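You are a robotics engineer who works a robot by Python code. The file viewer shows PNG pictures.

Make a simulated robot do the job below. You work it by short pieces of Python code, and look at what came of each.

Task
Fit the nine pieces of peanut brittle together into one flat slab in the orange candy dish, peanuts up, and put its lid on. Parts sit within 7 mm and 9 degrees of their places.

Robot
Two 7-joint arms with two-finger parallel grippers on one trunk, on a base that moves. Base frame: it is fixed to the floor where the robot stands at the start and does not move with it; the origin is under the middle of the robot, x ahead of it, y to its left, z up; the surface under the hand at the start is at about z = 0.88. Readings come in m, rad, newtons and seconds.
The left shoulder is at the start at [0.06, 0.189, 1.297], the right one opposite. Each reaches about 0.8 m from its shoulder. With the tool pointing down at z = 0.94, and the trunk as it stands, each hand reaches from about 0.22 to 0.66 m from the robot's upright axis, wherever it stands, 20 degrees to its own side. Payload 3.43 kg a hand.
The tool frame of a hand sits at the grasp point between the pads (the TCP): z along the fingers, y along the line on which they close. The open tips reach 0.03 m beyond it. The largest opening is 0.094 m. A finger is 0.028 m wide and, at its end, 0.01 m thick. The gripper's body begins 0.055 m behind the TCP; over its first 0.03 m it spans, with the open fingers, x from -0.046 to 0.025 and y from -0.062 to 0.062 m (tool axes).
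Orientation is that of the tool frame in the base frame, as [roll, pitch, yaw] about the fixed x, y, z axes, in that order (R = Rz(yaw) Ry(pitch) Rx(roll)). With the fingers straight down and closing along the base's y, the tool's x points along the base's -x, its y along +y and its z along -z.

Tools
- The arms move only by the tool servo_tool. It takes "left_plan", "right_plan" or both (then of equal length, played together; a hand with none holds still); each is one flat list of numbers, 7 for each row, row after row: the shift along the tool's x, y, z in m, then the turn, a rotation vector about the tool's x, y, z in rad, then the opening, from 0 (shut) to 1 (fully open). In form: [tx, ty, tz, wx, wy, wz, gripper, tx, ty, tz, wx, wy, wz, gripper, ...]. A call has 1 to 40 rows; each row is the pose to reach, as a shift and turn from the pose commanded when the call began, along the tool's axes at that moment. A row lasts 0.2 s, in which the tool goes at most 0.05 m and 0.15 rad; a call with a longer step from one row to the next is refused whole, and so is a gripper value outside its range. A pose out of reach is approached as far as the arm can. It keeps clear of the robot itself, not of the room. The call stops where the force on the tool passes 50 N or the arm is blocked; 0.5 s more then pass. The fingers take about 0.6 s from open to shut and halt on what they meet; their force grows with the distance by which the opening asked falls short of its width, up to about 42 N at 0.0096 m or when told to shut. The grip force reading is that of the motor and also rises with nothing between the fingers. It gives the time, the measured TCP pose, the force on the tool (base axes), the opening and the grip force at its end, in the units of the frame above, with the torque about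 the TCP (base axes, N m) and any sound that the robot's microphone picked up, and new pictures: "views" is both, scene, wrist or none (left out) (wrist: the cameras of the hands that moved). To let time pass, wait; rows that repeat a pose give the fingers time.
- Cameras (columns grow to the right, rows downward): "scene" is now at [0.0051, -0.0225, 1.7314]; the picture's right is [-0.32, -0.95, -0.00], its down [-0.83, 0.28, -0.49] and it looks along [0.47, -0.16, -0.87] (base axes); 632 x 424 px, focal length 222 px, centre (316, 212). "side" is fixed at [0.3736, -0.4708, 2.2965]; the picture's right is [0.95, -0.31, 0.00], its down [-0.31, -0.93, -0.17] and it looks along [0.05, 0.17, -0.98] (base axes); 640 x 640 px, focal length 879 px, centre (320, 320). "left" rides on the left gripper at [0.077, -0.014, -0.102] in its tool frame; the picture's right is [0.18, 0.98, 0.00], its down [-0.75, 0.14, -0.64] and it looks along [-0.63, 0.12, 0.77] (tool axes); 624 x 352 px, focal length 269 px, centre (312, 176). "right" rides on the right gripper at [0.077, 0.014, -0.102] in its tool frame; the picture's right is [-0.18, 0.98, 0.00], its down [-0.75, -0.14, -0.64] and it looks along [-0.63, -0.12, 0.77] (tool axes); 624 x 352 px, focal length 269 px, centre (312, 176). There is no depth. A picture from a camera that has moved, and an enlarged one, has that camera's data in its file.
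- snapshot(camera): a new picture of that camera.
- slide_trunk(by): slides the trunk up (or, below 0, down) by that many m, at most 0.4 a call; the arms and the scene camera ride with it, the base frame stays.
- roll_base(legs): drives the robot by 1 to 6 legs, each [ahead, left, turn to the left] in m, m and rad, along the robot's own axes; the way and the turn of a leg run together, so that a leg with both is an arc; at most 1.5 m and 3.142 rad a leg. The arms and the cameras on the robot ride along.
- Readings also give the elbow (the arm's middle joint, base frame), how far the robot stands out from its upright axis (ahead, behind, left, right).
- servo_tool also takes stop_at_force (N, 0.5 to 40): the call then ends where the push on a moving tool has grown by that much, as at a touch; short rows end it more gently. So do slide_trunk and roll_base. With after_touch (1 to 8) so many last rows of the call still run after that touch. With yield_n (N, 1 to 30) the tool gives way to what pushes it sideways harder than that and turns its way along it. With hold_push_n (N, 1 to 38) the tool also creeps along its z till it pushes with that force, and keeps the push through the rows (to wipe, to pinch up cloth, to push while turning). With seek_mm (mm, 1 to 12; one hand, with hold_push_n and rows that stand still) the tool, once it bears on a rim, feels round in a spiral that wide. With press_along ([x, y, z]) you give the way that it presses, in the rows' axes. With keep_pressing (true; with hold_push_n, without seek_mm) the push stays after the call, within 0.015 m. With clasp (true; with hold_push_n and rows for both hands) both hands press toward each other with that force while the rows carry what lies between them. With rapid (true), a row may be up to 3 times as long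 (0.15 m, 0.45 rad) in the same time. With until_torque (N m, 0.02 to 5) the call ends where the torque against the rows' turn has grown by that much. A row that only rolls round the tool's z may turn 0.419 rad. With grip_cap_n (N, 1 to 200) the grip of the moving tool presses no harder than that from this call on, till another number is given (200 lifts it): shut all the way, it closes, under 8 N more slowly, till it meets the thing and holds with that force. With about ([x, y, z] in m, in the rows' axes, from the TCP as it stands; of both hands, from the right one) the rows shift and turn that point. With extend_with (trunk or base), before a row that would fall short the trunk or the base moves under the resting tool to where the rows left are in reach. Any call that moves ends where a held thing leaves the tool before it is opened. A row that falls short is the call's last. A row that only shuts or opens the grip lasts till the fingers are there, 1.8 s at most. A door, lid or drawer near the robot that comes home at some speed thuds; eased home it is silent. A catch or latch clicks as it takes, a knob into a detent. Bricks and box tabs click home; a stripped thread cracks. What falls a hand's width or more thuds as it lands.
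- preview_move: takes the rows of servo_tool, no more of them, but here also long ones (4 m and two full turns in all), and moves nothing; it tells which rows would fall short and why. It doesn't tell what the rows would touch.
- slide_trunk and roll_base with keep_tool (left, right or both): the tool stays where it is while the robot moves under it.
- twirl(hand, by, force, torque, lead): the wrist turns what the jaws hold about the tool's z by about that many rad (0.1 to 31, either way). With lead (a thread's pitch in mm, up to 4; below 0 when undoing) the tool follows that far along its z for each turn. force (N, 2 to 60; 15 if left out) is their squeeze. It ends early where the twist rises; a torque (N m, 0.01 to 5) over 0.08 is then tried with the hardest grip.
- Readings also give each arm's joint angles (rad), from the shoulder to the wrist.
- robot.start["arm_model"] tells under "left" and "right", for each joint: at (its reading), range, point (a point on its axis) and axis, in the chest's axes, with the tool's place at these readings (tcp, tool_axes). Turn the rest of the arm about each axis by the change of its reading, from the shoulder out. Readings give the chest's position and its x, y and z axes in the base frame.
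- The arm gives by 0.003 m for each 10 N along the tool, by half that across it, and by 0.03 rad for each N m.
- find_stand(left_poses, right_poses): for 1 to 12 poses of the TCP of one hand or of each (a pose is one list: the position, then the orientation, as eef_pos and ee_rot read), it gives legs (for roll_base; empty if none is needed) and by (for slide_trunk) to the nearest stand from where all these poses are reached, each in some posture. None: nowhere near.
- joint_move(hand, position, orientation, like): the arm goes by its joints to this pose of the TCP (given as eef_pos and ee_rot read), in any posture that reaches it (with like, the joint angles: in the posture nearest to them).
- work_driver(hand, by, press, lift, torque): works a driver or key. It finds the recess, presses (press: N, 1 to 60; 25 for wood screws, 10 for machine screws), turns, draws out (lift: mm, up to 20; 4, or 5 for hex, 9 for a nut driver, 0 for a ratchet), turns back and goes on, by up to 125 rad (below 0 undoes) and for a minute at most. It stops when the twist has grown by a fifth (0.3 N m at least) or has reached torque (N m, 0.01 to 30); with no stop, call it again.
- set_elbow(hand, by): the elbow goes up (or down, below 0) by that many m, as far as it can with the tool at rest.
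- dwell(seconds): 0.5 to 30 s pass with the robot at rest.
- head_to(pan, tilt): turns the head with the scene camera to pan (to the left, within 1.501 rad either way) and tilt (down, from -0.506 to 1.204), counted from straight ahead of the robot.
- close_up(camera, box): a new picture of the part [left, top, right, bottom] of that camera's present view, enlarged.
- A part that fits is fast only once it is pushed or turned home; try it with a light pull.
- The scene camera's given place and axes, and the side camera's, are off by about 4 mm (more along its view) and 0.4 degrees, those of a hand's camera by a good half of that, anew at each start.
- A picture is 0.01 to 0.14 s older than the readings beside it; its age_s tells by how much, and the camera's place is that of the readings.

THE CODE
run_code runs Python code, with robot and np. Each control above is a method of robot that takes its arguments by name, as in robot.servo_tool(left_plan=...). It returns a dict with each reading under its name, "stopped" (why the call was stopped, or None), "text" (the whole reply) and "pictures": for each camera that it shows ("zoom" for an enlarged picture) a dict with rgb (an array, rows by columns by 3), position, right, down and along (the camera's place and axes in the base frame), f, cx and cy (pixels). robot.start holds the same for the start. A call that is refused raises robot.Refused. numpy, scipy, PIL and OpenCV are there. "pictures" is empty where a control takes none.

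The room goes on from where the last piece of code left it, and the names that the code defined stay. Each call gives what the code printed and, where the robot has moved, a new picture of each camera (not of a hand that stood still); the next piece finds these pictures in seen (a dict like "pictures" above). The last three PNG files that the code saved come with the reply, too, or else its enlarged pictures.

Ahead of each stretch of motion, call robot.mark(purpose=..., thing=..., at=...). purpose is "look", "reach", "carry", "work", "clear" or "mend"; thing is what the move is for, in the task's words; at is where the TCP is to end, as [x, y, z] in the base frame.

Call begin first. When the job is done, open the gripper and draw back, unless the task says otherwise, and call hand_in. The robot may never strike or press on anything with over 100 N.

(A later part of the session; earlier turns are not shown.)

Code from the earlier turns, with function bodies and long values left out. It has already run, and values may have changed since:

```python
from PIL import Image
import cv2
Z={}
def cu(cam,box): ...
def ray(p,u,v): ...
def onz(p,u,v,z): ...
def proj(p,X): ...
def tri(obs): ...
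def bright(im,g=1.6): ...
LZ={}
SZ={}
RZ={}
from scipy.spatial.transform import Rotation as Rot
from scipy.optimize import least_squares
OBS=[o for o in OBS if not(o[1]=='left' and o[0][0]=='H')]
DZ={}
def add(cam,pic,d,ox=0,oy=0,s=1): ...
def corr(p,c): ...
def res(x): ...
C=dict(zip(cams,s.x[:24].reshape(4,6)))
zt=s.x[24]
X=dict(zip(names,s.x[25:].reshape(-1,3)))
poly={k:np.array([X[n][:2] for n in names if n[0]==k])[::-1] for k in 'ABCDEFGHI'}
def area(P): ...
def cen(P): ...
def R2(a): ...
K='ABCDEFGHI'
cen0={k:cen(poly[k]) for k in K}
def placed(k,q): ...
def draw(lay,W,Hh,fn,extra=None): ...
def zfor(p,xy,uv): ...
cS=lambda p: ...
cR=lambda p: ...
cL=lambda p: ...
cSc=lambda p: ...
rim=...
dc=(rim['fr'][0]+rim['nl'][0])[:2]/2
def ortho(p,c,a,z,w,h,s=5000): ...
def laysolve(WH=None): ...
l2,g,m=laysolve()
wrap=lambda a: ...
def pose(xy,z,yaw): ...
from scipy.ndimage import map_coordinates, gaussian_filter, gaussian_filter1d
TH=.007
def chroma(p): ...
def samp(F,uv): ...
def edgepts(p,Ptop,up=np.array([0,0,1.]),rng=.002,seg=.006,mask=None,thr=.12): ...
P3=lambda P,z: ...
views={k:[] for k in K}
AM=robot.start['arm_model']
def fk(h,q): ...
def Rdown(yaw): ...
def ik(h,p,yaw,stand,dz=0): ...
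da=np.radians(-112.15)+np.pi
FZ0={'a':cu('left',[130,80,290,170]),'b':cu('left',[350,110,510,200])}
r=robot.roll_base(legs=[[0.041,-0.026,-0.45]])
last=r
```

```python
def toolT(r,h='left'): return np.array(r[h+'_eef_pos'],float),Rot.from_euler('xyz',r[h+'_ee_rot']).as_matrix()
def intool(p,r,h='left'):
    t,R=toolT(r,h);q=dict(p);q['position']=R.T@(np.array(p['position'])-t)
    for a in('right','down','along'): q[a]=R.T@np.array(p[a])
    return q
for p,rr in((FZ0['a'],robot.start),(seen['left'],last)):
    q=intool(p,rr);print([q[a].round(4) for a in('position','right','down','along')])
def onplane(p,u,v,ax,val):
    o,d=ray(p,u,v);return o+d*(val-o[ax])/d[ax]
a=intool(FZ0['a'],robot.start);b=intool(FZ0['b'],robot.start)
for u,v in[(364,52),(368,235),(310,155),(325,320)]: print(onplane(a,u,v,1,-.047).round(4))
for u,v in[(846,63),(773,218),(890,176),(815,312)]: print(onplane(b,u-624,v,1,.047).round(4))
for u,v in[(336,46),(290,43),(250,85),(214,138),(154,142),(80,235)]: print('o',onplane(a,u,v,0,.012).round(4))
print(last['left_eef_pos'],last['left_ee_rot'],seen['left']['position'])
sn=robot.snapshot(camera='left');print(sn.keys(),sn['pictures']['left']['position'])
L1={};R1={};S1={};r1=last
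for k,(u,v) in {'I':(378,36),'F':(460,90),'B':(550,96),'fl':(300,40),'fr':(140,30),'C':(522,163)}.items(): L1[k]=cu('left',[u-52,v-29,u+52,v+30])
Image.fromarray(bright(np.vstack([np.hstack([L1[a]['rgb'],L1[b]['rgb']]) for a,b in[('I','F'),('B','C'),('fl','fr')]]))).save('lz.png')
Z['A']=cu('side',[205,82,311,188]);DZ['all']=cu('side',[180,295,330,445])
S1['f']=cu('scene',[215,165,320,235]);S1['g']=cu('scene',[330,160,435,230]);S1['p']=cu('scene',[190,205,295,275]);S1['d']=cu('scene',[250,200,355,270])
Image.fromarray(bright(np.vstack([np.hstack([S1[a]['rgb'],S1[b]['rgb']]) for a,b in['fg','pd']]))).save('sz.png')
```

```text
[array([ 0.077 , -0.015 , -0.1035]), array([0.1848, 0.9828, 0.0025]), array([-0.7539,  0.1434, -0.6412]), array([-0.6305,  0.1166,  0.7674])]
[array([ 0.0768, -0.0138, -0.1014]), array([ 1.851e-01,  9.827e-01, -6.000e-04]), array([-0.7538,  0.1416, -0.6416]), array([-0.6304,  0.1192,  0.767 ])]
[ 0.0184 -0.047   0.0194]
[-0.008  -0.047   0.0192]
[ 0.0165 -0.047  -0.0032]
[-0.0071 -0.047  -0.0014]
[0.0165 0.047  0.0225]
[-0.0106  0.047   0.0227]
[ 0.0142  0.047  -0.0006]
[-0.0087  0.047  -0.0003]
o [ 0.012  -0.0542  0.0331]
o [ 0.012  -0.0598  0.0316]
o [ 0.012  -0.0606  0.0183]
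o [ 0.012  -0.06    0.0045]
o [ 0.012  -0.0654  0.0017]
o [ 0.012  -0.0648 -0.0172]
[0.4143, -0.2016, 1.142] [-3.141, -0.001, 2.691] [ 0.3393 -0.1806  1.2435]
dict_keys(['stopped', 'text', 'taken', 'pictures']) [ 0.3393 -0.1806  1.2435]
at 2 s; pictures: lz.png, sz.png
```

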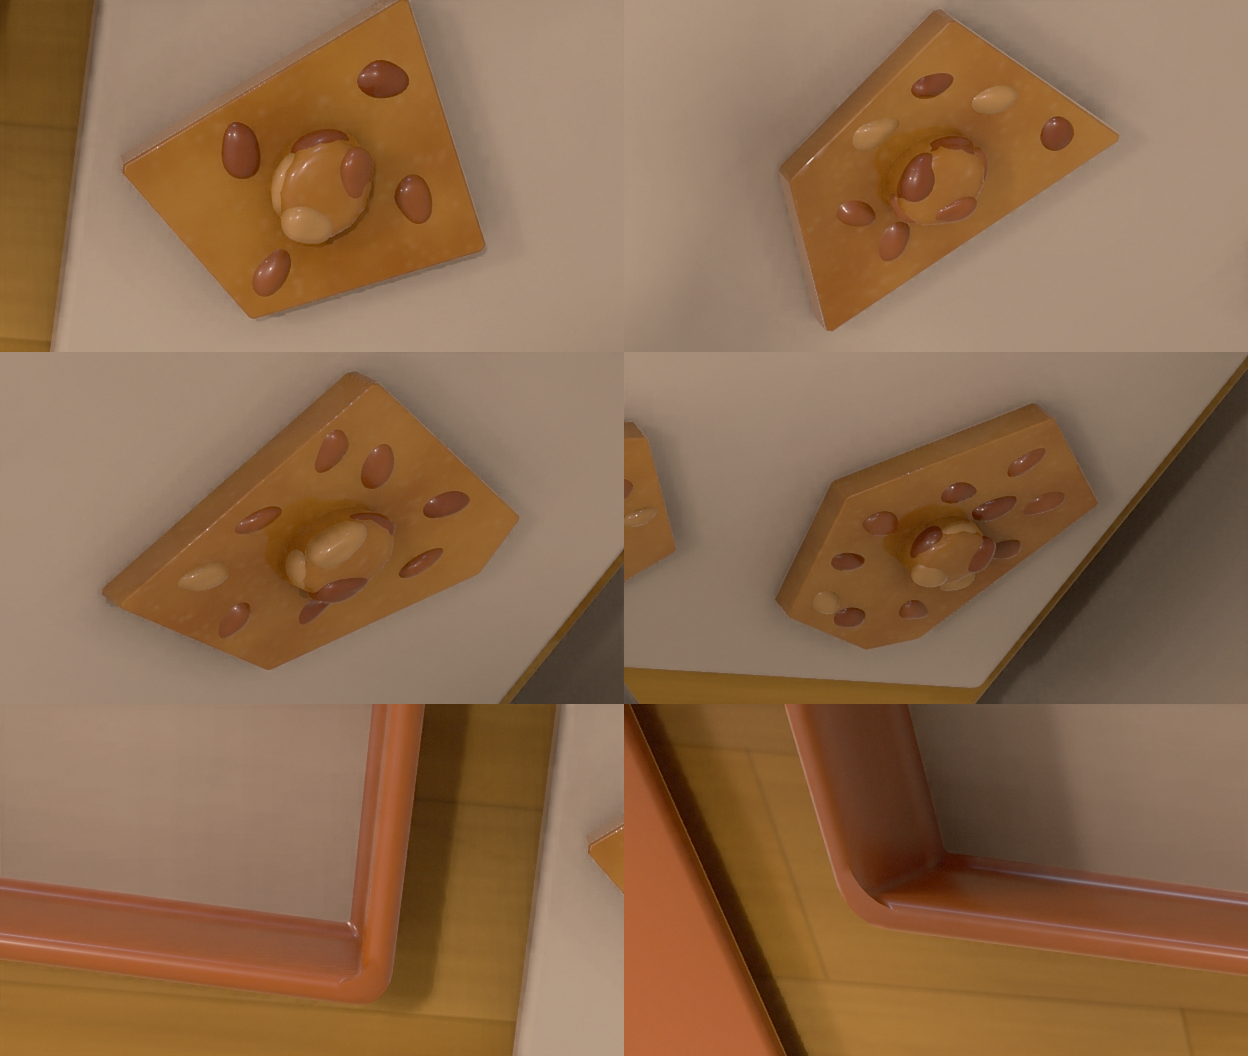

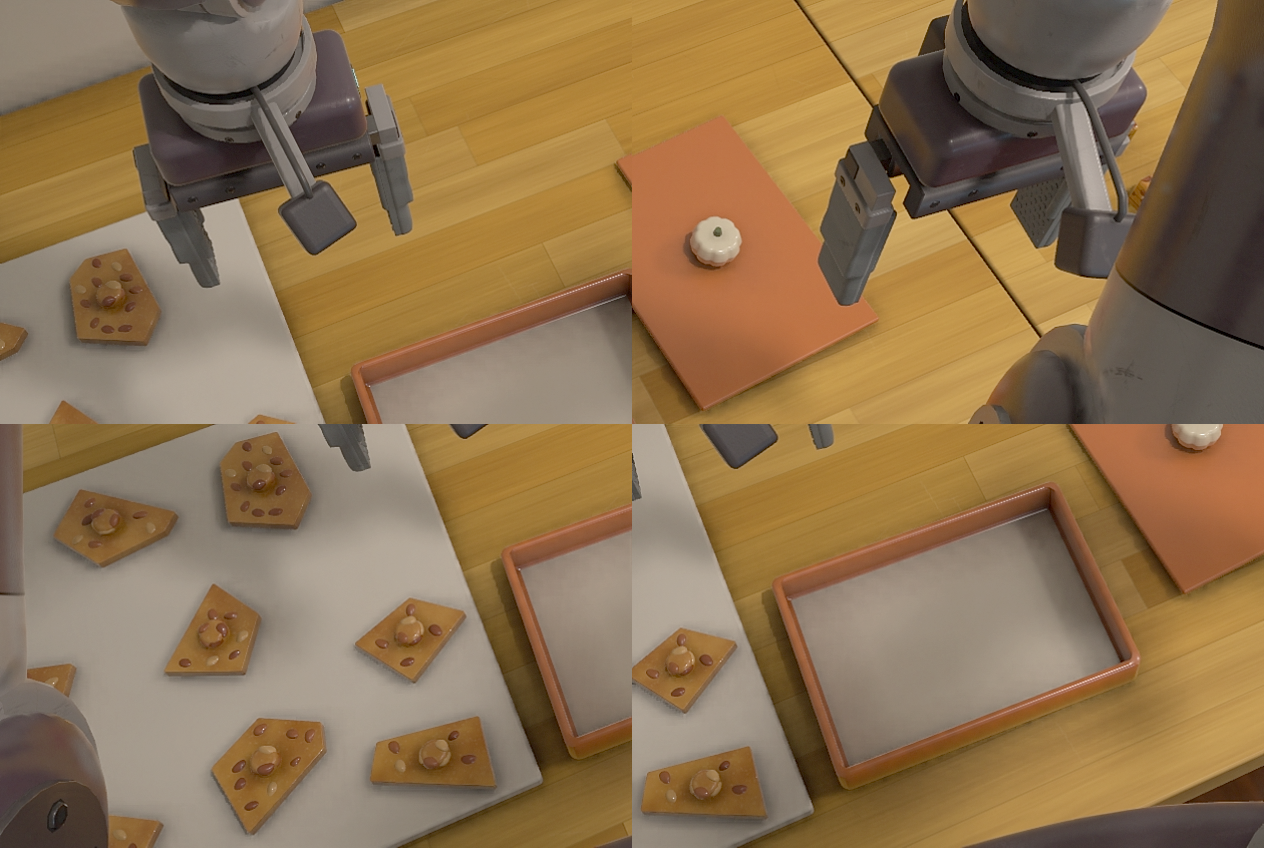

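```python
def yawof(R): return np.arctan2(-R[1,0],-R[0,0])
def sstep(x): x=np.clip(x,0,1);return x*x*(3-2*x)
def rows_from(poses,h='left',r=None):
    t,R=toolT(r or last,h);out=[]
    for p,Rr,g in poses: out+=[*(R.T@(p-t)),*Rot.from_matrix(R.T@Rr).as_rotvec(),float(np.clip(g,0,1))]
    return [float(x) for x in out]
GR={'left':1.,'right':1.}
def path(p1,yaw1,g1=None,up=0.,dn=0.,h='left',v=.04,w=.135,dyaw=None,ys=(0,1),lift=0.,gs=(0,.7)):
    """flowing path: straight lift, then a Bezier that ends coming down from above"""
    t,R=toolT(last,h);y0=yawof(R);dy=wrap(yaw1-y0) if dyaw is None else dyaw
    g0=GR[h];g1=g0 if g1 is None else g1;p1=np.array(p1,float);ez=np.array([0,0,1.])
    s=np.linspace(0,1,400)[:,None];a=t+ez*lift
    P=(1-s)**3*a+3*(1-s)**2*s*(a+ez*up)+3*(1-s)*s*s*(p1+ez*dn)+s**3*p1
    s=s[:,0];Y=y0+dy*sstep((s-ys[0])/(ys[1]-ys[0]));G=g0+(g1-g0)*sstep((s-gs[0])/(gs[1]-gs[0]))
    if lift>0:
        P=np.vstack([t+ez*np.linspace(0,lift,40,endpoint=False)[:,None],P]);Y=np.r_[np.full(40,y0),Y];G=np.r_[np.full(40,g0),G];s=np.r_[np.zeros(40),s]
    c=np.r_[0,np.cumsum((((np.linalg.norm(np.diff(P,axis=0),axis=1)/v)**4+(np.abs(np.diff(Y))/w)**4)**.25)+1e-9)]
    n=int(np.ceil(c[-1]+2));k=np.arange(n)+.5;sp=np.minimum(1,np.minimum(k,n-k)/2);u=np.cumsum(sp)/sp.sum()*c[-1]
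    tilt=Rot.from_matrix(R@Rdown(y0).T).as_rotvec()
    I=lambda A,x:np.interp(x,c,A)
    return [(np.array([I(P[:,j],x) for j in range(3)]),Rot.from_rotvec(tilt*(1-I(s,x))).as_matrix()@Rdown(I(Y,x)),I(G,x)) for x in u]
LOG=[]
def go(poses,h='left',**kw):
    global last
    r=robot.servo_tool(**{h+'_plan':rows_from(poses,h)},**kw);last=r;GR[h]=poses[-1][2];LOG.append(r)
    t,R=toolT(r,h)
    print('t',r['clock'],'n',len(poses),'stop',r['stopped'],'pos',t,'err',((t-poses[-1][0])*1000).round(1),'roterr',Rot.from_matrix(R@poses[-1][1].T).as_rotvec().round(3),'F',r[h+'_contact_force'],'w',r[h+'_width'],r[h+'_finger_force'],[l for l in r['text'].split('\n') if 'sound' in l or 'heard' in l or 'mean' in l])
    return r
ps=path([*cen0['I'],.975],np.radians(15),.34,up=0,dn=.06)
print(robot.preview_move(left_plan=rows_from(ps))['text'])
robot.mark(purpose='reach',thing='peanut brittle piece',at=[*map(float,cen0['I']),.936])
r=go(ps);print(r['text'])
```

```text
every row is in reach
t 4.4 n 9 stop None pos [ 0.4325 -0.1287  0.9756] err [-0.5  0.2  0.6] roterr [-0.002 -0.     0.003] F [0.2, 0.3, 0.2] w 0.0322 0.1 []
clock: 4.4
left_eef_pos: [0.4325, -0.1287, 0.9756]
left_ee_rot: [-3.14, 0.0, -2.877]
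left_contact_force: [0.2, 0.3, 0.2]
left_moment: [0.01, -0.01, 0.04]
left_width: 0.0322
left_finger_force: 0.1
left_joint angles: [-0.283, 0.799, 0.34, 1.834, 0.005, 0.164, 0.991]
left_elbow: [0.3727, -0.0744, 1.4437]
right_eef_pos: [0.1459, -0.4333, 1.2088]
right_ee_rot: [3.14, -0.001, 2.692]
right_contact_force: [-0.2, 1.0, -0.4]
right_moment: [-0.03, 0.01, -0.06]
right_width: 0.0941
right_finger_force: 0.1
right_joint angles: [0.518, -0.079, 0.257, 2.295, 0.0, 0.67, -0.518]
right_elbow: [0.0344, -0.2731, 1.6077]
left joints allow a turn about the tool's z of: [4.014, -1.92]
trunk travel left (down, up): [-0.869, 0.121]
robot x, y, heading: [0.0325, -0.0355, -0.447]
stands out: [0.449, 0.258, 0.269, 0.373]
chest position: [0.0357, -0.036, 1.2964]
chest axes: [[0.9004, -0.4351, -0.0011], [0.4351, 0.9004, 0.0006], [0.0007, -0.001, 1.0]]
head pan, tilt: [-0.323, 1.056]
at 4 s; pictures: scene, left, side
```

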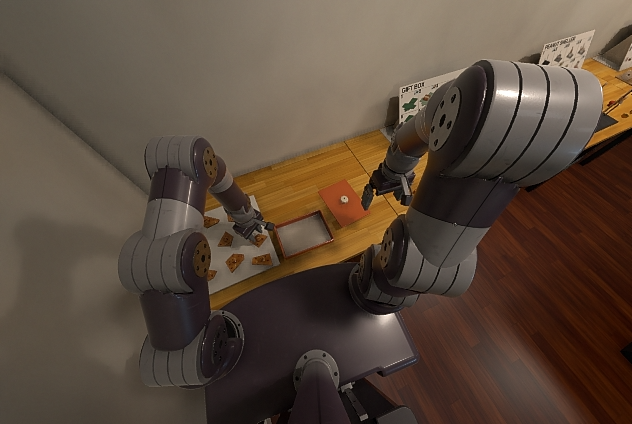

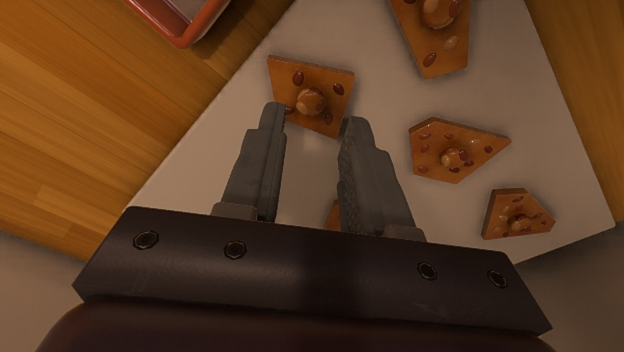

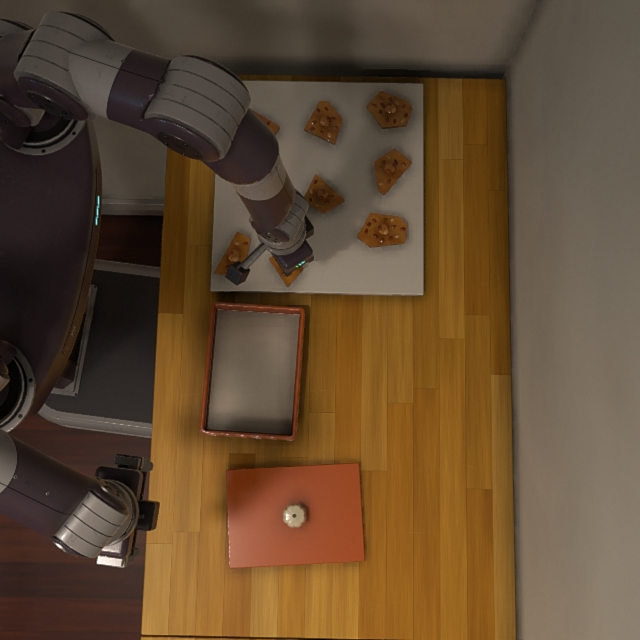

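```python
r2=last;L2={}
L2['I']=cu('left',[222,48,402,150]);L2['F']=cu('left',[390,108,532,188]);L2['D']=cu('left',[462,182,574,245]);L2['fl']=cu('left',[125,0,235,62]);L2['E']=cu('left',[360,0,510,85]);L2['g']=cu('left',[240,95,390,180])
Image.fromarray(bright(np.vstack([np.hstack([L2[a]['rgb'],L2[b]['rgb']]) for a,b in[('I','F'),('D','fl'),('E','g')]]))).save('lz.png')
q=intool(L2['I'],r2);print([q[a].round(4) for a in('position','right','down','along')])
```

```text
[array([ 0.0757, -0.0131, -0.1022]), array([ 0.1823,  0.9832, -0.0012]), array([-0.7539,  0.1391, -0.6421]), array([-0.6312,  0.1179,  0.7665])]
at 4 s; pictures: lz.png
```

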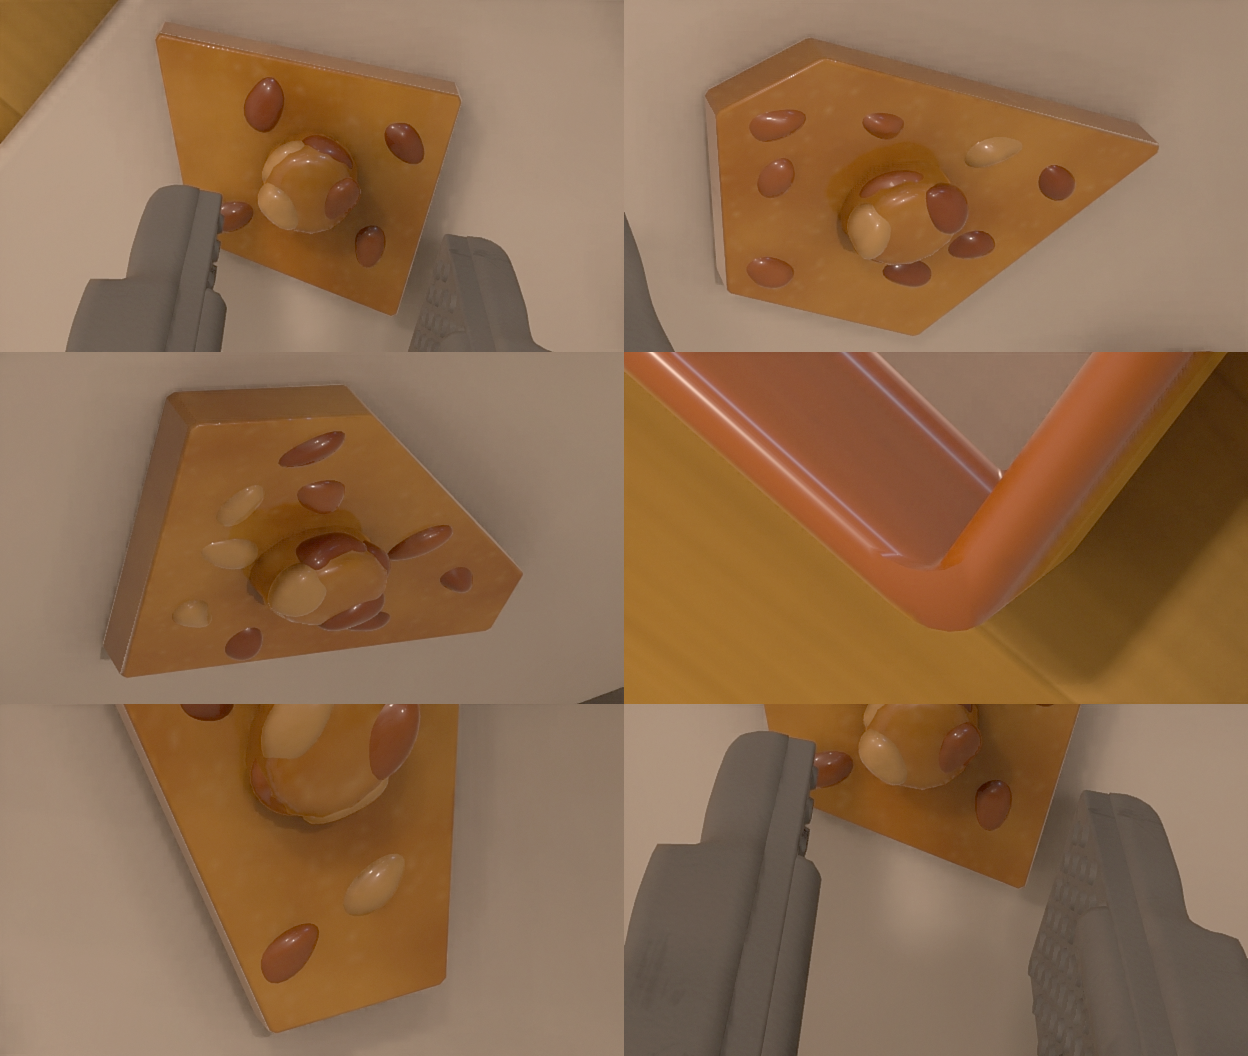

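```python
qs=[intool(FZ0['a'],robot.start),intool(L1['I'],r1),intool(L2['I'],r2)]
HE0p=np.array([.0768,-.0139,-.1022])
HE0R=Rot.from_matrix(np.array([np.c_[q['right'],q['down'],q['along']] for q in qs])).mean().as_matrix()
def toolcam(p,he):
    q=dict(p);q['position']=HE0p+he[:3];M=Rot.from_rotvec(he[3:]).as_matrix()@HE0R
    q['right'],q['down'],q['along']=M.T;return q
def handcam(p,r,he,e=np.zeros(6)):
    q=toolcam(p,he);t,R=toolT(r);R=Rot.from_rotvec(e[3:]).as_matrix()@R
    q['position']=R@q['position']+t+e[:3]
    for a in('right','down','along'): q[a]=R@q[a]
    return q
ST={'side':None,'scene':None,'right':None,'scene1':None,'left':robot.start,'left1':r1,'left2':r2}
OBS=[o for o in OBS if not(o[0]=='fnl' and o[1]=='right')]
add('left1',L1['I'],{'I2':(123,170),'I1':(253,320),'I0':(487,250)})
add('left1',L1['F'],{'F3':(948,22),'F0':(1120,137),'F1':(829,332),'F2':(790,180)},624)
add('left1',L1['B'],{'B3':(124,608),'B4':(376,383),'B0':(519,517),'B1':(480,572),'B2':(268,670)},0,352)
add('left1',L1['C'],{'C5':(1054,416),'C0':(1099,503),'C1':(922,637),'C2':(865,650),'C3':(788,615),'C4':(848,497)},624,352)
add('left1',L1['fl'],{'ffl':(351,922),'rfl':(361,976)},0,704);add('left1',L1['fr'],{'ffr':(945,852)},624,704)
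add('left2',L2['I'],{'I2':(156,35),'I3':(462,97),'I0':(396,317)})
add('left2',L2['F'],{'E3':(716,114),'E4':(824,59),'E0':(1161,148),'E1':(917,336),'E2':(727,292)},624)
add('left2',L2['D'],{'A1':(191,426),'A2':(372,415),'A3':(523,573),'A4':(490,630),'A0':(121,678)},0,352)
add('left2',L2['E'],{'H0':(272,1034),'H1':(447,983)},0,704)
add('right',RZ['fr'],{'rfr':(270,218)});add('right',RZ['fl'],{'rfl':(321,238)});add('right',RZ['nl'],{'rnl':(367,160)})
add('side',DZ['br'],{'rfr':(375,458)});add('side',DZ['tr'],{'rfl':(431,153)});add('side',DZ['tl'],{'rnl':(150,125)})
add('scene1',S1['g'],{'stem':(718,231),'l1':(616,161),'l2':(721,114),'l0':(704,409)},632)
add('scene1',S1['p'],{'I0':(356,642),'I1':(411,598),'I2':(466,611),'I3':(415,679),'F0':(165,673),'F1':(214,584),'F2':(260,614),'F3':(245,673),'H0':(371,780),'H1':(376,741),'H2':(479,716),'H3':(496,785),'E0':(249,830),'E1':(211,769),'E2':(257,718),'E3':(323,722)},0,424)
PAD=[(FZ0['a'],365,51,1,-1,.0942),(FZ0['a'],368,236,-1,-1,.0942),(FZ0['b'],222,62,1,1,.0942),(FZ0['b'],149,218,-1,1,.0942),(L2['g'],816-624,741-704,1,-1,.0322),(L2['g'],1082-624,790-704,1,1,.0322),(L2['g'],1028-624,968-704,-1,1,.0322)]
oth=sorted({o[0] for o in OBS if not o[0][0].isupper()})
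Xo={n:X.get(n,None) if n in X else rim[n[1:]][0] for n in oth}
he=np.zeros(6);CE={s:(C[s].copy() if s in('side','scene','right') else np.zeros(6)) for s in ST};padp=np.array([.014,.003,.03])
def cam(s,p,he_=None,CE_=None):
    he_=he if he_ is None else he_;CE_=CE_ or CE
    return corr(p,CE_[s]) if ST[s] is None else handcam(p,ST[s],he_,CE_[s])
EV=[(k,'side',Z[k]) for k in K]+[(k,'left',LZ[kk]) for k,kk in zip('ABCDEFI','ABCDEFH')]+[(k,'right',RZ[kk]) for k,kk in zip('ABEH','ABEh')]+[(k,'left1',L1[k]) for k in 'IFBC']+[(k,'left2',L2[kk]) for k,kk in zip('IEAH','IFDE')]+[(k,'scene1',S1['p']) for k in 'DGFIEH']
EO=[]
def linedist(p,a,b,uv):
    A,B=proj(p,a),proj(p,b);d=(B-A)/np.linalg.norm(B-A);return (uv-A)@np.array([d[1],-d[0]])
def bundle(cw=1.5):
    global he,CE,zt,poly,Xo,padp
    sts=list(ST)
    def un(x):
        i=0
        def tk(n):
            nonlocal i;i+=n;return x[i-n:i]
        return tk(6),tk(1)[0],tk(3),{s:tk(6) for s in sts},{k:tk(2*len(poly[k])).reshape(-1,2) for k in K},{n:tk(3) for n in oth}
    def f(x):
        h,z,pp,ce,po,xo=un(x);r=[];cc={}
        def gc(s,p):
            if (s,id(p)) not in cc: cc[s,id(p)]=cam(s,p,h,ce)
            return cc[s,id(p)]
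        for n,s,p,u,v in OBS:
            Xp=np.r_[po[n[0]][::-1][int(n[1])],z] if n[0].isupper() else xo[n]
            r+=list((proj(gc(s,p),Xp)-[u,v])/(cw if n[0].isupper() else 1.5))
        for k,s,p,i,uv in EO:
            r+=list(linedist(gc(s,p),np.r_[po[k][i],z],np.r_[po[k][(i+1)%len(po[k])],z],uv)/.5)
        for p,u,v,sx,sy,w in PAD: r+=list((proj(toolcam(p,h),[sx*pp[0],sy*(w/2+pp[1]),pp[2]])-[u,v])/2.5)
        r+=list((pp-[.014,.003,.03])/[.0005,.001,.0005])+list(h[:3]/.002)+list(h[3:]/.004)
        for s in sts: r+=list(ce[s]/(np.repeat([.003,.005],3) if ST[s] is None else np.repeat([.0003,.001],3)))
        r+=[(xo['fnl'][2]-xo['ffl'][2])/.0002,(xo['ffr'][2]-xo['ffl'][2])/.0002]+[(xo['l%d'%i][2]-xo['l0'][2])/.0003 for i in(1,2,3)]
        return np.array(r)
    x0=np.concatenate([he,[zt],padp]+[CE[s] for s in sts]+[poly[k].ravel() for k in K]+[Xo[n] for n in oth])
    s=least_squares(f,x0,x_scale=.001,loss='soft_l1',f_scale=2,max_nfev=12)
    he,zt,padp,CE,poly,Xo=un(s.x);sd=np.sqrt(np.diag(np.linalg.inv(s.jac.T@s.jac)))
    print('cost',s.cost,len(s.fun),'he',(he*1000).round(1),'sd',(sd[:7]*1000).round(1),'zt',zt,padp.round(4))
import time;t0=time.time()
bundle()
def mkEO():
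    EO.clear()
    for k,s,p in EV:
        e=[x for x in edgepts(cam(s,p),P3(poly[k],zt),rng=.0015) if not x[1]]
        for i in {x[0] for x in e}:
            ee=[x for x in e if x[0]==i];md=np.median([x[4] for x in ee]);uv=np.array([x[2] for x in ee if abs(x[4]-md)<.0004])
            if len(uv)==0: continue
            if len(uv)>=4: uv=np.array([uv[:len(uv)//2].mean(0),uv[len(uv)//2:].mean(0),uv[0],uv[-1]])
            EO.append((k,s,p,i,uv))
mkEO();bundle(2.5);print(time.time()-t0)
for s in ST: print(s,(CE[s]*1000).round(1))
for n in oth: print(n,Xo[n].round(4))
cen0={k:cen(poly[k]) for k in K};loc={k:poly[k]-cen0[k] for k in K}
print({k:cen0[k].round(4).tolist() for k in K});l2,g,m=laysolve();print(g,m)
```

```text
cost 787.9214315943204 472 he [-1.2 -1.   1.8  2.  -0.3 -1.4] sd [0.6 0.3 1.1 1.2 1.4 1.6 1.5] zt 0.9038319379941737 [0.0141 0.0012 0.0287]
cost 536.2328103295276 773 he [-2.1 -0.8  5.   2.4 -1.5 -1.5] sd [0.5 0.2 0.9 1.  0.9 1.4 1.2] zt 0.8992883424540852 [0.0139 0.0007 0.0299]
15.02953553199768
side [ 2.1  1.   3.4  0.6 -1.  -1. ]
scene [-1.9  1.1  2.  -1.7  0.6  1.4]
right [-1.7  0.  -1.4  0.9  1.3 -1.2]
scene1 [ 0.4 -0.4 -0.7  1.3  1.9  0.9]
left [ 0.  -0.5  0.3 -3.   0.1  0.3]
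left1 [-0.1 -0.1 -0.2  0.9 -0.6 -0.1]
left2 [ 0.1  0.8 -0.1  0.7  0.1 -0.2]
ffl [ 0.4265 -0.2137  0.8867]
ffr [ 0.3537 -0.3922  0.8867]
fnl [ 0.3024 -0.1629  0.8867]
l0 [ 0.2386 -0.4135  0.8879]
l1 [ 0.4423 -0.47    0.8879]
l2 [ 0.4022 -0.6149  0.8879]
l3 [ 0.1988 -0.5593  0.8879]
rfl [ 0.4307 -0.2118  0.9098]
rfr [ 0.3547 -0.3971  0.9093]
rnl [ 0.3012 -0.1595  0.9092]
stem [ 0.3204 -0.5144  0.9179]
{'A': [0.4574, 0.1033], 'B': [0.5704, 0.0857], 'C': [0.6814, 0.0709], 'D': [0.6472, -0.0283], 'E': [0.4274, -0.0103], 'F': [0.5244, -0.0355], 'G': [0.6017, -0.124], 'H': [0.3565, -0.0899], 'I': [0.4346, -0.1286]}
[0.0021456  0.19877732 0.13837732] 0.747364825030114
at 4 s; pictures: none, as the robot has not moved
```

```python
for n,s,p,u,v in OBS:
    Xp=np.r_[poly[n[0]][::-1][int(n[1])],zt] if n[0].isupper() else Xo[n]
    e=proj(cam(s,p),Xp)-[u,v]
    if np.hypot(*e)>3.2: print(n,s,e.round(1),end='; ')
print()
for p,u,v,sx,sy,w in PAD: print((proj(toolcam(p,he),[sx*padp[0],sy*(w/2+padp[1]),padp[2]])-[u,v]).round(1),end=' ')
print()
for k,s,p,i,uv in EO:
    e=linedist(cam(s,p),np.r_[poly[k][i],zt],np.r_[poly[k][(i+1)%len(poly[k])],zt],uv)
    if abs(e).max()>.9: print(k,s,i,e.round(1),end='; ')
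def overlay(p,polys,sc=1,col=(0,255,255),g=1.5):
    im=np.ascontiguousarray(cv2.resize(bright(p['rgb'],g),None,fx=sc,fy=sc,interpolation=cv2.INTER_CUBIC))
    for P in polys:
        P=np.array(P)
        for a,b in zip(P,np.roll(P,-1,0)):
            n=max(2,int(np.linalg.norm(b-a)/.0015))
            for uv in proj(p,a+(b-a)*np.linspace(0,1,n)[:,None]):
                if np.all(np.abs(uv)<3000): cv2.circle(im,tuple(int(x) for x in np.round((uv*sc-.5)*16)),10,col,-1,cv2.LINE_AA,4)
    return im
ov=lambda k,s,p:overlay(cam(s,p),[P3(poly[k],zt),P3(poly[k],zt-TH)])
Image.fromarray(np.vstack([np.hstack([ov('I','left2',L2['I']),ov('E','left2',L2['F'])]),np.hstack([ov('A','left2',L2['D']),ov('H','left2',L2['E'])]),np.hstack([ov('I','left1',L1['I']),ov('B','left1',L1['B'])])])).save('o.png')
```

```text
B3 side [ 0.7 -4.2]; C5 side [-2.2 -3.8]; E2 side [1.  4.2]; H0 side [ 1.3 -3. ]; I1 side [0.1 3.4]; H0 right [2.7 3.1]; H2 right [-0.4  4.1]; I2 left [-3.6  2.4]; B4 left [3.4 1.4]; B1 right [5.8 0.1]; F3 left1 [ 3.6 -3. ]; B3 left1 [-3.3 -0.1]; H0 left2 [172.8 -46.1]; H1 left2 [-173.7   47.3]; l1 scene1 [-59.3  28.3]; I3 scene1 [-3.1  1.4]; F3 scene1 [-3.1 -1.3]; E0 scene1 [-0.5  3.3]; 
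[-1.4  0.6] [0.1 0.5] [ 0.1 -1.2] [-1.1  1.1] [0.6 1. ] [ 1.4 -1. ] [ 0.9 -2.5]
at 4 s; pictures: o.png
```

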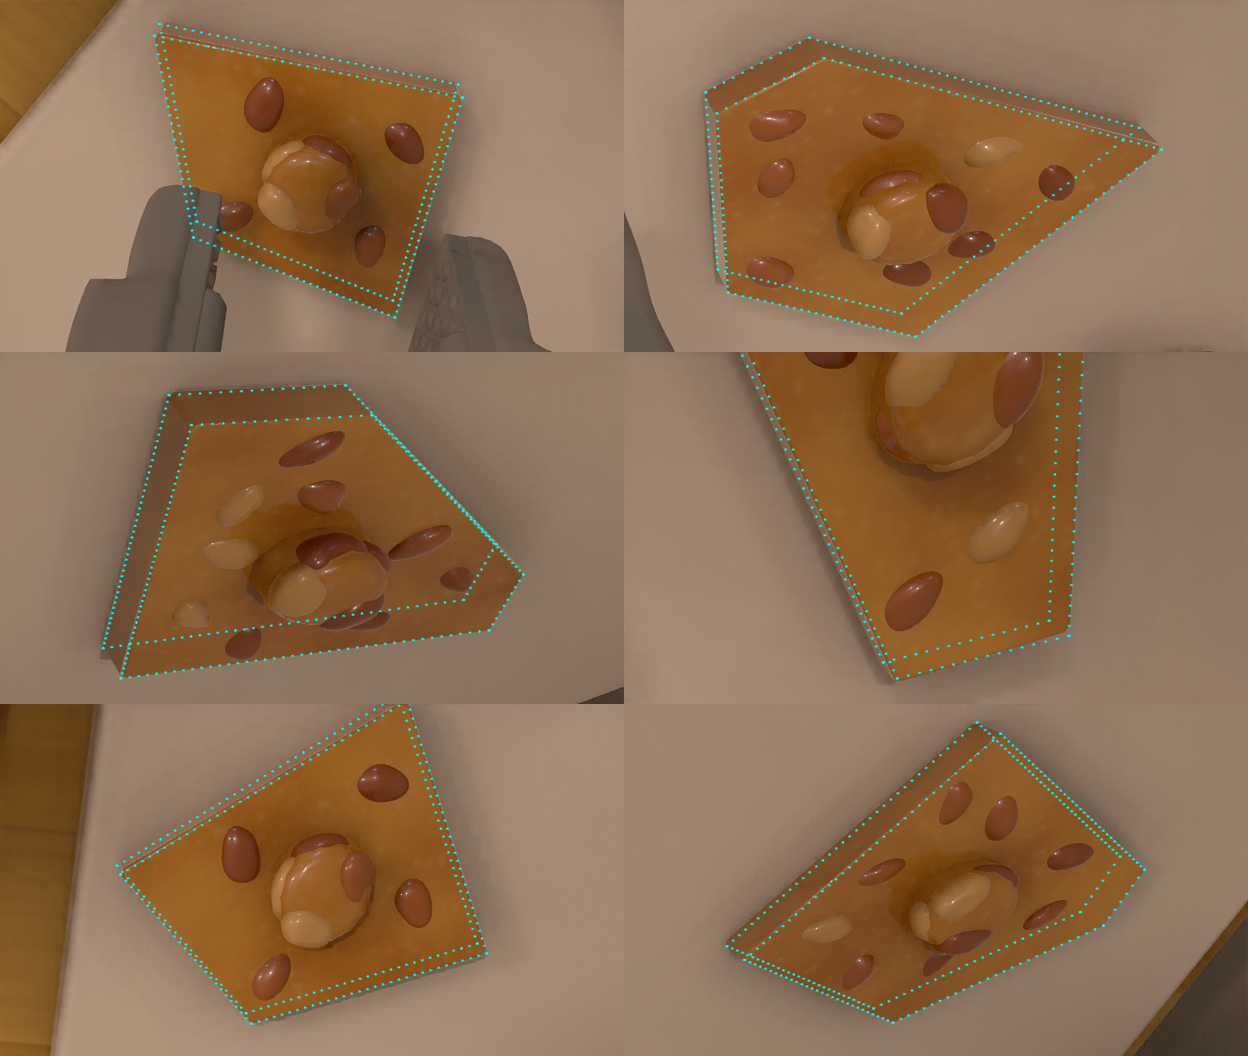

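```python
OBS=[o for o in OBS if not((o[0][0]=='H' and o[1]=='left2') or (o[0]=='l1' and o[1]=='scene1'))]
add('left2',L2['E'],{'H1':(272,1034),'H0':(447,983)},0,704)
def bundle(cw=2.5):
    global he,CE,zt,poly,Xo,padp
    sts=list(ST)
    def un(x):
        i=0
        def tk(n):
            nonlocal i;i+=n;return x[i-n:i]
        return tk(6),tk(1)[0],tk(3),{s:tk(6) for s in sts},{k:tk(2*len(poly[k])).reshape(-1,2) for k in K},{n:tk(3) for n in oth}
    def f(x):
        h,z,pp,ce,po,xo=un(x);r=[];cc={}
        def gc(s,p):
            if (s,id(p)) not in cc: cc[s,id(p)]=cam(s,p,h,ce)
            return cc[s,id(p)]
        for n,s,p,u,v in OBS:
            Xp=np.r_[po[n[0]][::-1][int(n[1])],z] if n[0].isupper() else xo[n]
            r+=list((proj(gc(s,p),Xp)-[u,v])/(cw if n[0].isupper() else 1.5))
        for k,s,p,i,uv in EO:
            r+=list(linedist(gc(s,p),np.r_[po[k][i],z],np.r_[po[k][(i+1)%len(po[k])],z],uv)/.5)
        for p,u,v,sx,sy,w in PAD: r+=list((proj(toolcam(p,h),[sx*pp[0],sy*(w/2+pp[1]),pp[2]])-[u,v])/1.5)
        r+=list((pp-[.014,.0005,.03])/[.0005,.001,.0005])+list(HE0R.T@h[:3]/[.002,.002,.005])+list(h[3:]/.004)
        for s in sts: r+=list(ce[s]/(np.repeat([.004,.005],3) if ST[s] is None else np.repeat([.0003,.001],3)))
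        r+=[(xo['fnl'][2]-xo['ffl'][2])/.0002,(xo['ffr'][2]-xo['ffl'][2])/.0002]+[(xo['l%d'%i][2]-xo['l0'][2])/.0003 for i in(1,2,3)]
        return np.array(r)
    x0=np.concatenate([he,[zt],padp]+[CE[s] for s in sts]+[poly[k].ravel() for k in K]+[Xo[n] for n in oth])
    s=least_squares(f,x0,x_scale=.001,loss='soft_l1',f_scale=2,max_nfev=10)
    he,zt,padp,CE,poly,Xo=un(s.x);sd=np.sqrt(np.diag(np.linalg.inv(s.jac.T@s.jac)))
    print('cost',s.cost,len(s.fun),'he',(he*1000).round(1),'sd',(sd[:7]*1000).round(1),'zt',zt,padp.round(4))
mkEO();bundle()
for s in ST: print(s,(CE[s]*1000).round(1))
for n in oth: print(n,Xo[n].round(4))
cen0={k:cen(poly[k]) for k in K};loc={k:poly[k]-cen0[k] for k in K}
print({k:cen0[k].round(4).tolist() for k in K});l2,g,m=laysolve();print(g,m)
circ=lambda c,r,z:P3(c+r*np.c_[np.cos(np.linspace(0,6.283,40)),np.sin(np.linspace(0,6.283,40))],z)
ov=lambda k,s,p:overlay(cam(s,p),[P3(poly[k],zt),circ(cen0[k],.009,zt),circ(cen0[k],.009,zt+.009)])
Image.fromarray(np.vstack([np.hstack([ov('I','left2',L2['I']),ov('E','left2',L2['F'])]),np.hstack([ov('A','left2',L2['D']),ov('B','left1',L1['B'])])])).save('o.png')
```

```text
cost 82.13517184218597 775 he [-2.3 -0.7  5.5  2.8 -1.5 -1.7] sd [0.4 0.2 0.7 1.  1.  1.3 1. ] zt 0.8984011832169005 [0.0138 0.0005 0.0299]
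side [ 2.4  1.   4.1  0.4 -1.1 -0.6]
scene [-2.2  0.9  1.8 -1.5  0.3  1.8]
right [-1.7 -0.  -1.9  0.7  1.  -1. ]
scene1 [ 1.3  1.8 -0.2 -1.1  3.   0.5]
left [-0.  -0.4  0.3 -2.8  0.   0.3]
left1 [-0.  -0.1 -0.1  1.1 -0.7  0. ]
left2 [ 0.   0.6 -0.2  0.6  0.1 -0.4]
ffl [ 0.4269 -0.2138  0.8858]
ffr [ 0.3541 -0.3925  0.8859]
fnl [ 0.3027 -0.163   0.8858]
l0 [ 0.2389 -0.414   0.8864]
l1 [ 0.443  -0.4697  0.8864]
l2 [ 0.4028 -0.6156  0.8864]
l3 [ 0.199  -0.5599  0.8865]
rfl [ 0.4311 -0.2119  0.9089]
rfr [ 0.3552 -0.3974  0.9082]
rnl [ 0.3014 -0.1595  0.9083]
stem [ 0.3208 -0.5148  0.9169]
{'A': [0.4578, 0.1035], 'B': [0.5708, 0.0859], 'C': [0.682, 0.0711], 'D': [0.6478, -0.0281], 'E': [0.4277, -0.0101], 'F': [0.5249, -0.0354], 'G': [0.6022, -0.1239], 'H': [0.3568, -0.0899], 'I': [0.435, -0.1286]}
[0.0020866  0.19883271 0.13846484] 0.33189427622425277
at 4 s; pictures: o.png
```

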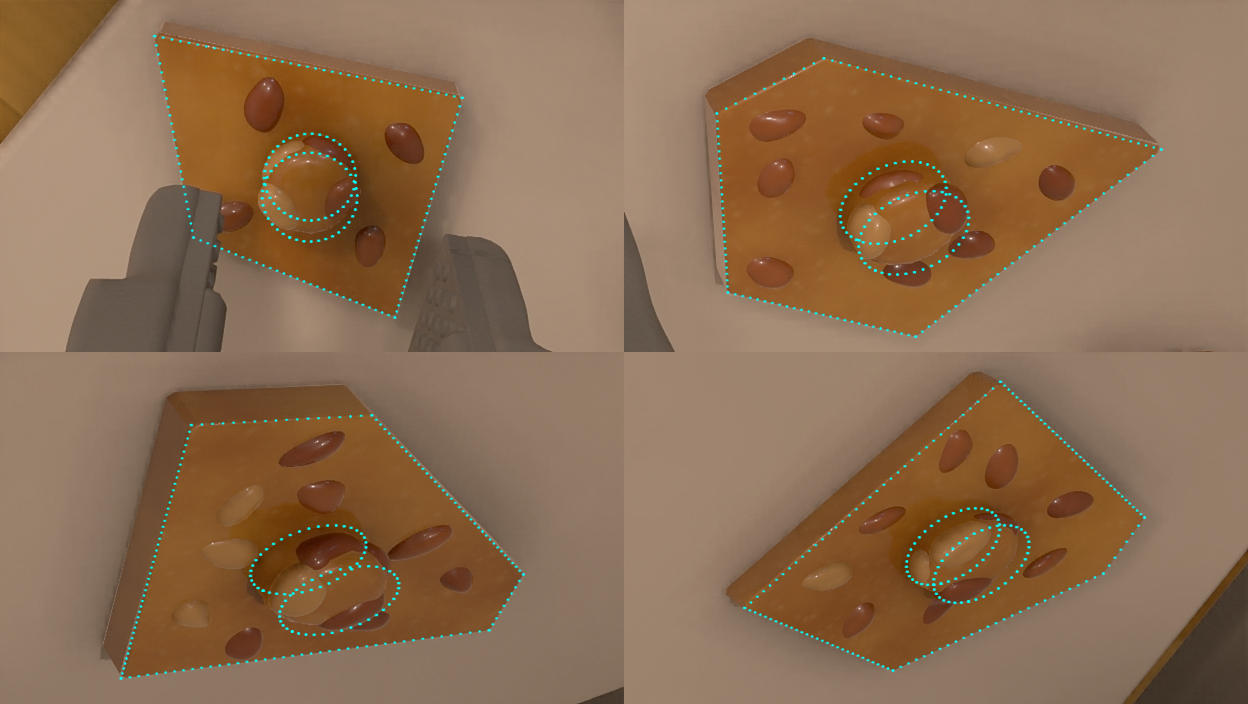

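```python
def line(p1,yaw=None,g=None,fr=None,h='left',n=4):
    t,R=toolT(last,h);R1_=R if yaw is None else Rdown(yaw);rv=Rot.from_matrix(R1_@R.T).as_rotvec();g=GR[h] if g is None else g
    fr=sstep(np.arange(1,n+1)/n) if fr is None else fr
    return [(t+(np.array(p1)-t)*f,Rot.from_rotvec(rv*min(1,f*1.3)).as_matrix()@R,g) for f in fr]
y=np.radians(15)
go(line([*cen0['I'],.9325],y,n=4))
go(line([*cen0['I'],.9272],y,fr=np.arange(1,8)/7),stop_at_force=2.5)
r3=last;L3=cu('left',[205,65,425,189])
Image.fromarray(overlay(handcam(L3,last,he),[P3(poly['I'],zt),P3(poly['I'],zt-TH)],2)).save('o.png')
```

```text
t 6.2 n 4 stop None pos [ 0.4339 -0.1255  0.9332] err [-1.1  3.1  0.7] roterr [-0.002 -0.     0.001] F [-0.5, -0.7, 0.0] w 0.0322 0.1 []
t 8.0 n 7 stop None pos [ 0.4357 -0.1306  0.9267] err [ 0.7 -2.  -0.5] roterr [-0.002 -0.     0.001] F [0.5, 0.2, 0.9] w 0.0322 0.1 []
at 8 s; pictures: scene, left, side, o.png
```

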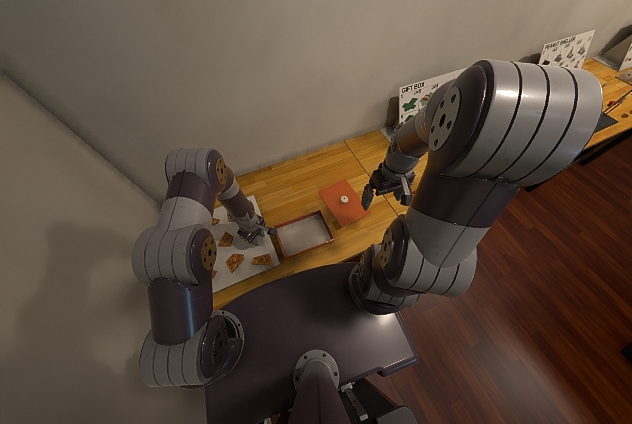

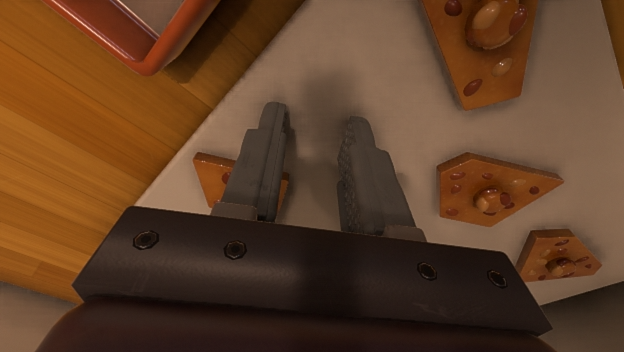

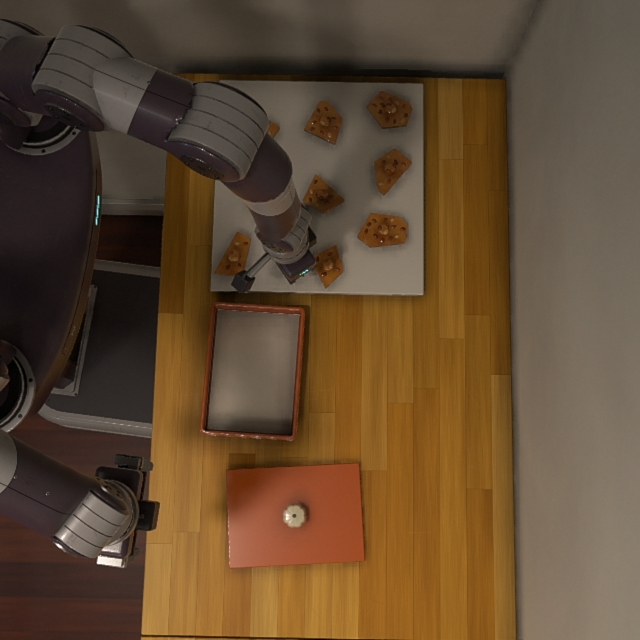

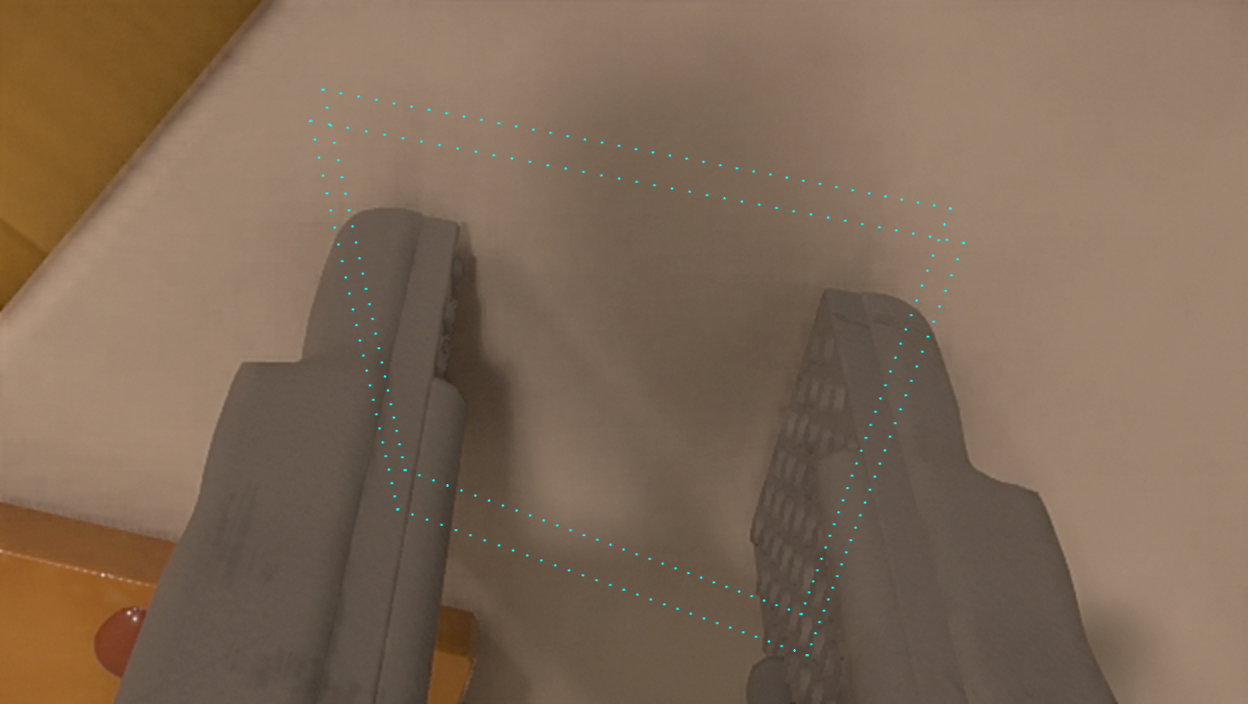

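```python
print(LOG[-2]['text']);print(LOG[-1]['text'])
zi=cu('side',[255,210,361,316]);si=cu('scene',[210,195,315,265])
Image.fromarray(bright(zi['rgb'])).save('a.png');Image.fromarray(bright(si['rgb'])).resize((1264,848),Image.LANCZOS).save('b.png')
```

```text
clock: 6.2
left_eef_pos: [0.4339, -0.1255, 0.9332]
left_ee_rot: [-3.14, 0.0, -2.879]
left_contact_force: [-0.5, -0.7, 0.0]
left_moment: [-0.01, -0.02, 0.0]
left_width: 0.0322
left_finger_force: 0.1
left_joint angles: [-0.278, 0.922, 0.367, 1.745, 0.007, 0.106, 0.983]
left_elbow: [0.3866, -0.0838, 1.4025]
right_eef_pos: [0.1462, -0.4334, 1.2087]
right_ee_rot: [3.14, -0.001, 2.692]
right_contact_force: [-0.3, 0.3, 0.8]
right_moment: [0.0, 0.0, 0.01]
right_width: 0.0941
right_finger_force: 0.0
right_joint angles: [0.518, -0.079, 0.257, 2.293, 0.0, 0.67, -0.518]
right_elbow: [0.0344, -0.2731, 1.6077]
left joints allow a turn about the tool's z of: [4.014, -1.92]
trunk travel left (down, up): [-0.869, 0.121]
robot x, y, heading: [0.0325, -0.0355, -0.447]
stands out: [0.451, 0.258, 0.269, 0.373]
chest position: [0.0359, -0.0361, 1.2964]
chest axes: [[0.9004, -0.4351, -0.0013], [0.4351, 0.9004, 0.0006], [0.0009, -0.0011, 1.0]]
head pan, tilt: [-0.323, 1.056]
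clock: 8.0
left_eef_pos: [0.4357, -0.1306, 0.9267]
left_ee_rot: [-3.14, 0.0, -2.879]
left_contact_force: [0.5, 0.2, 0.9]
left_moment: [0.03, 0.01, 0.02]
left_width: 0.0322
left_finger_force: 0.1
left_joint angles: [-0.281, 0.946, 0.363, 1.721, 0.007, 0.11, 0.988]
left_elbow: [0.3873, -0.0841, 1.3963]
right_eef_pos: [0.1462, -0.4335, 1.2087]
right_ee_rot: [3.14, -0.001, 2.692]
right_contact_force: [0.3, 0.4, -0.2]
right_moment: [-0.01, -0.04, 0.02]
right_width: 0.0941
right_finger_force: 0.1
right_joint angles: [0.518, -0.079, 0.257, 2.293, 0.0, 0.67, -0.518]
right_elbow: [0.0344, -0.2731, 1.6077]
left joints allow a turn about the tool's z of: [4.014, -1.92]
trunk travel left (down, up): [-0.869, 0.121]
robot x, y, heading: [0.0325, -0.0355, -0.447]
stands out: [0.453, 0.258, 0.269, 0.373]
chest position: [0.0359, -0.0361, 1.2964]
chest axes: [[0.9004, -0.4351, -0.0013], [0.4351, 0.9004, 0.0006], [0.0009, -0.0011, 1.0]]
head pan, tilt: [-0.323, 1.056]
at 8 s; pictures: a.png, b.png
```

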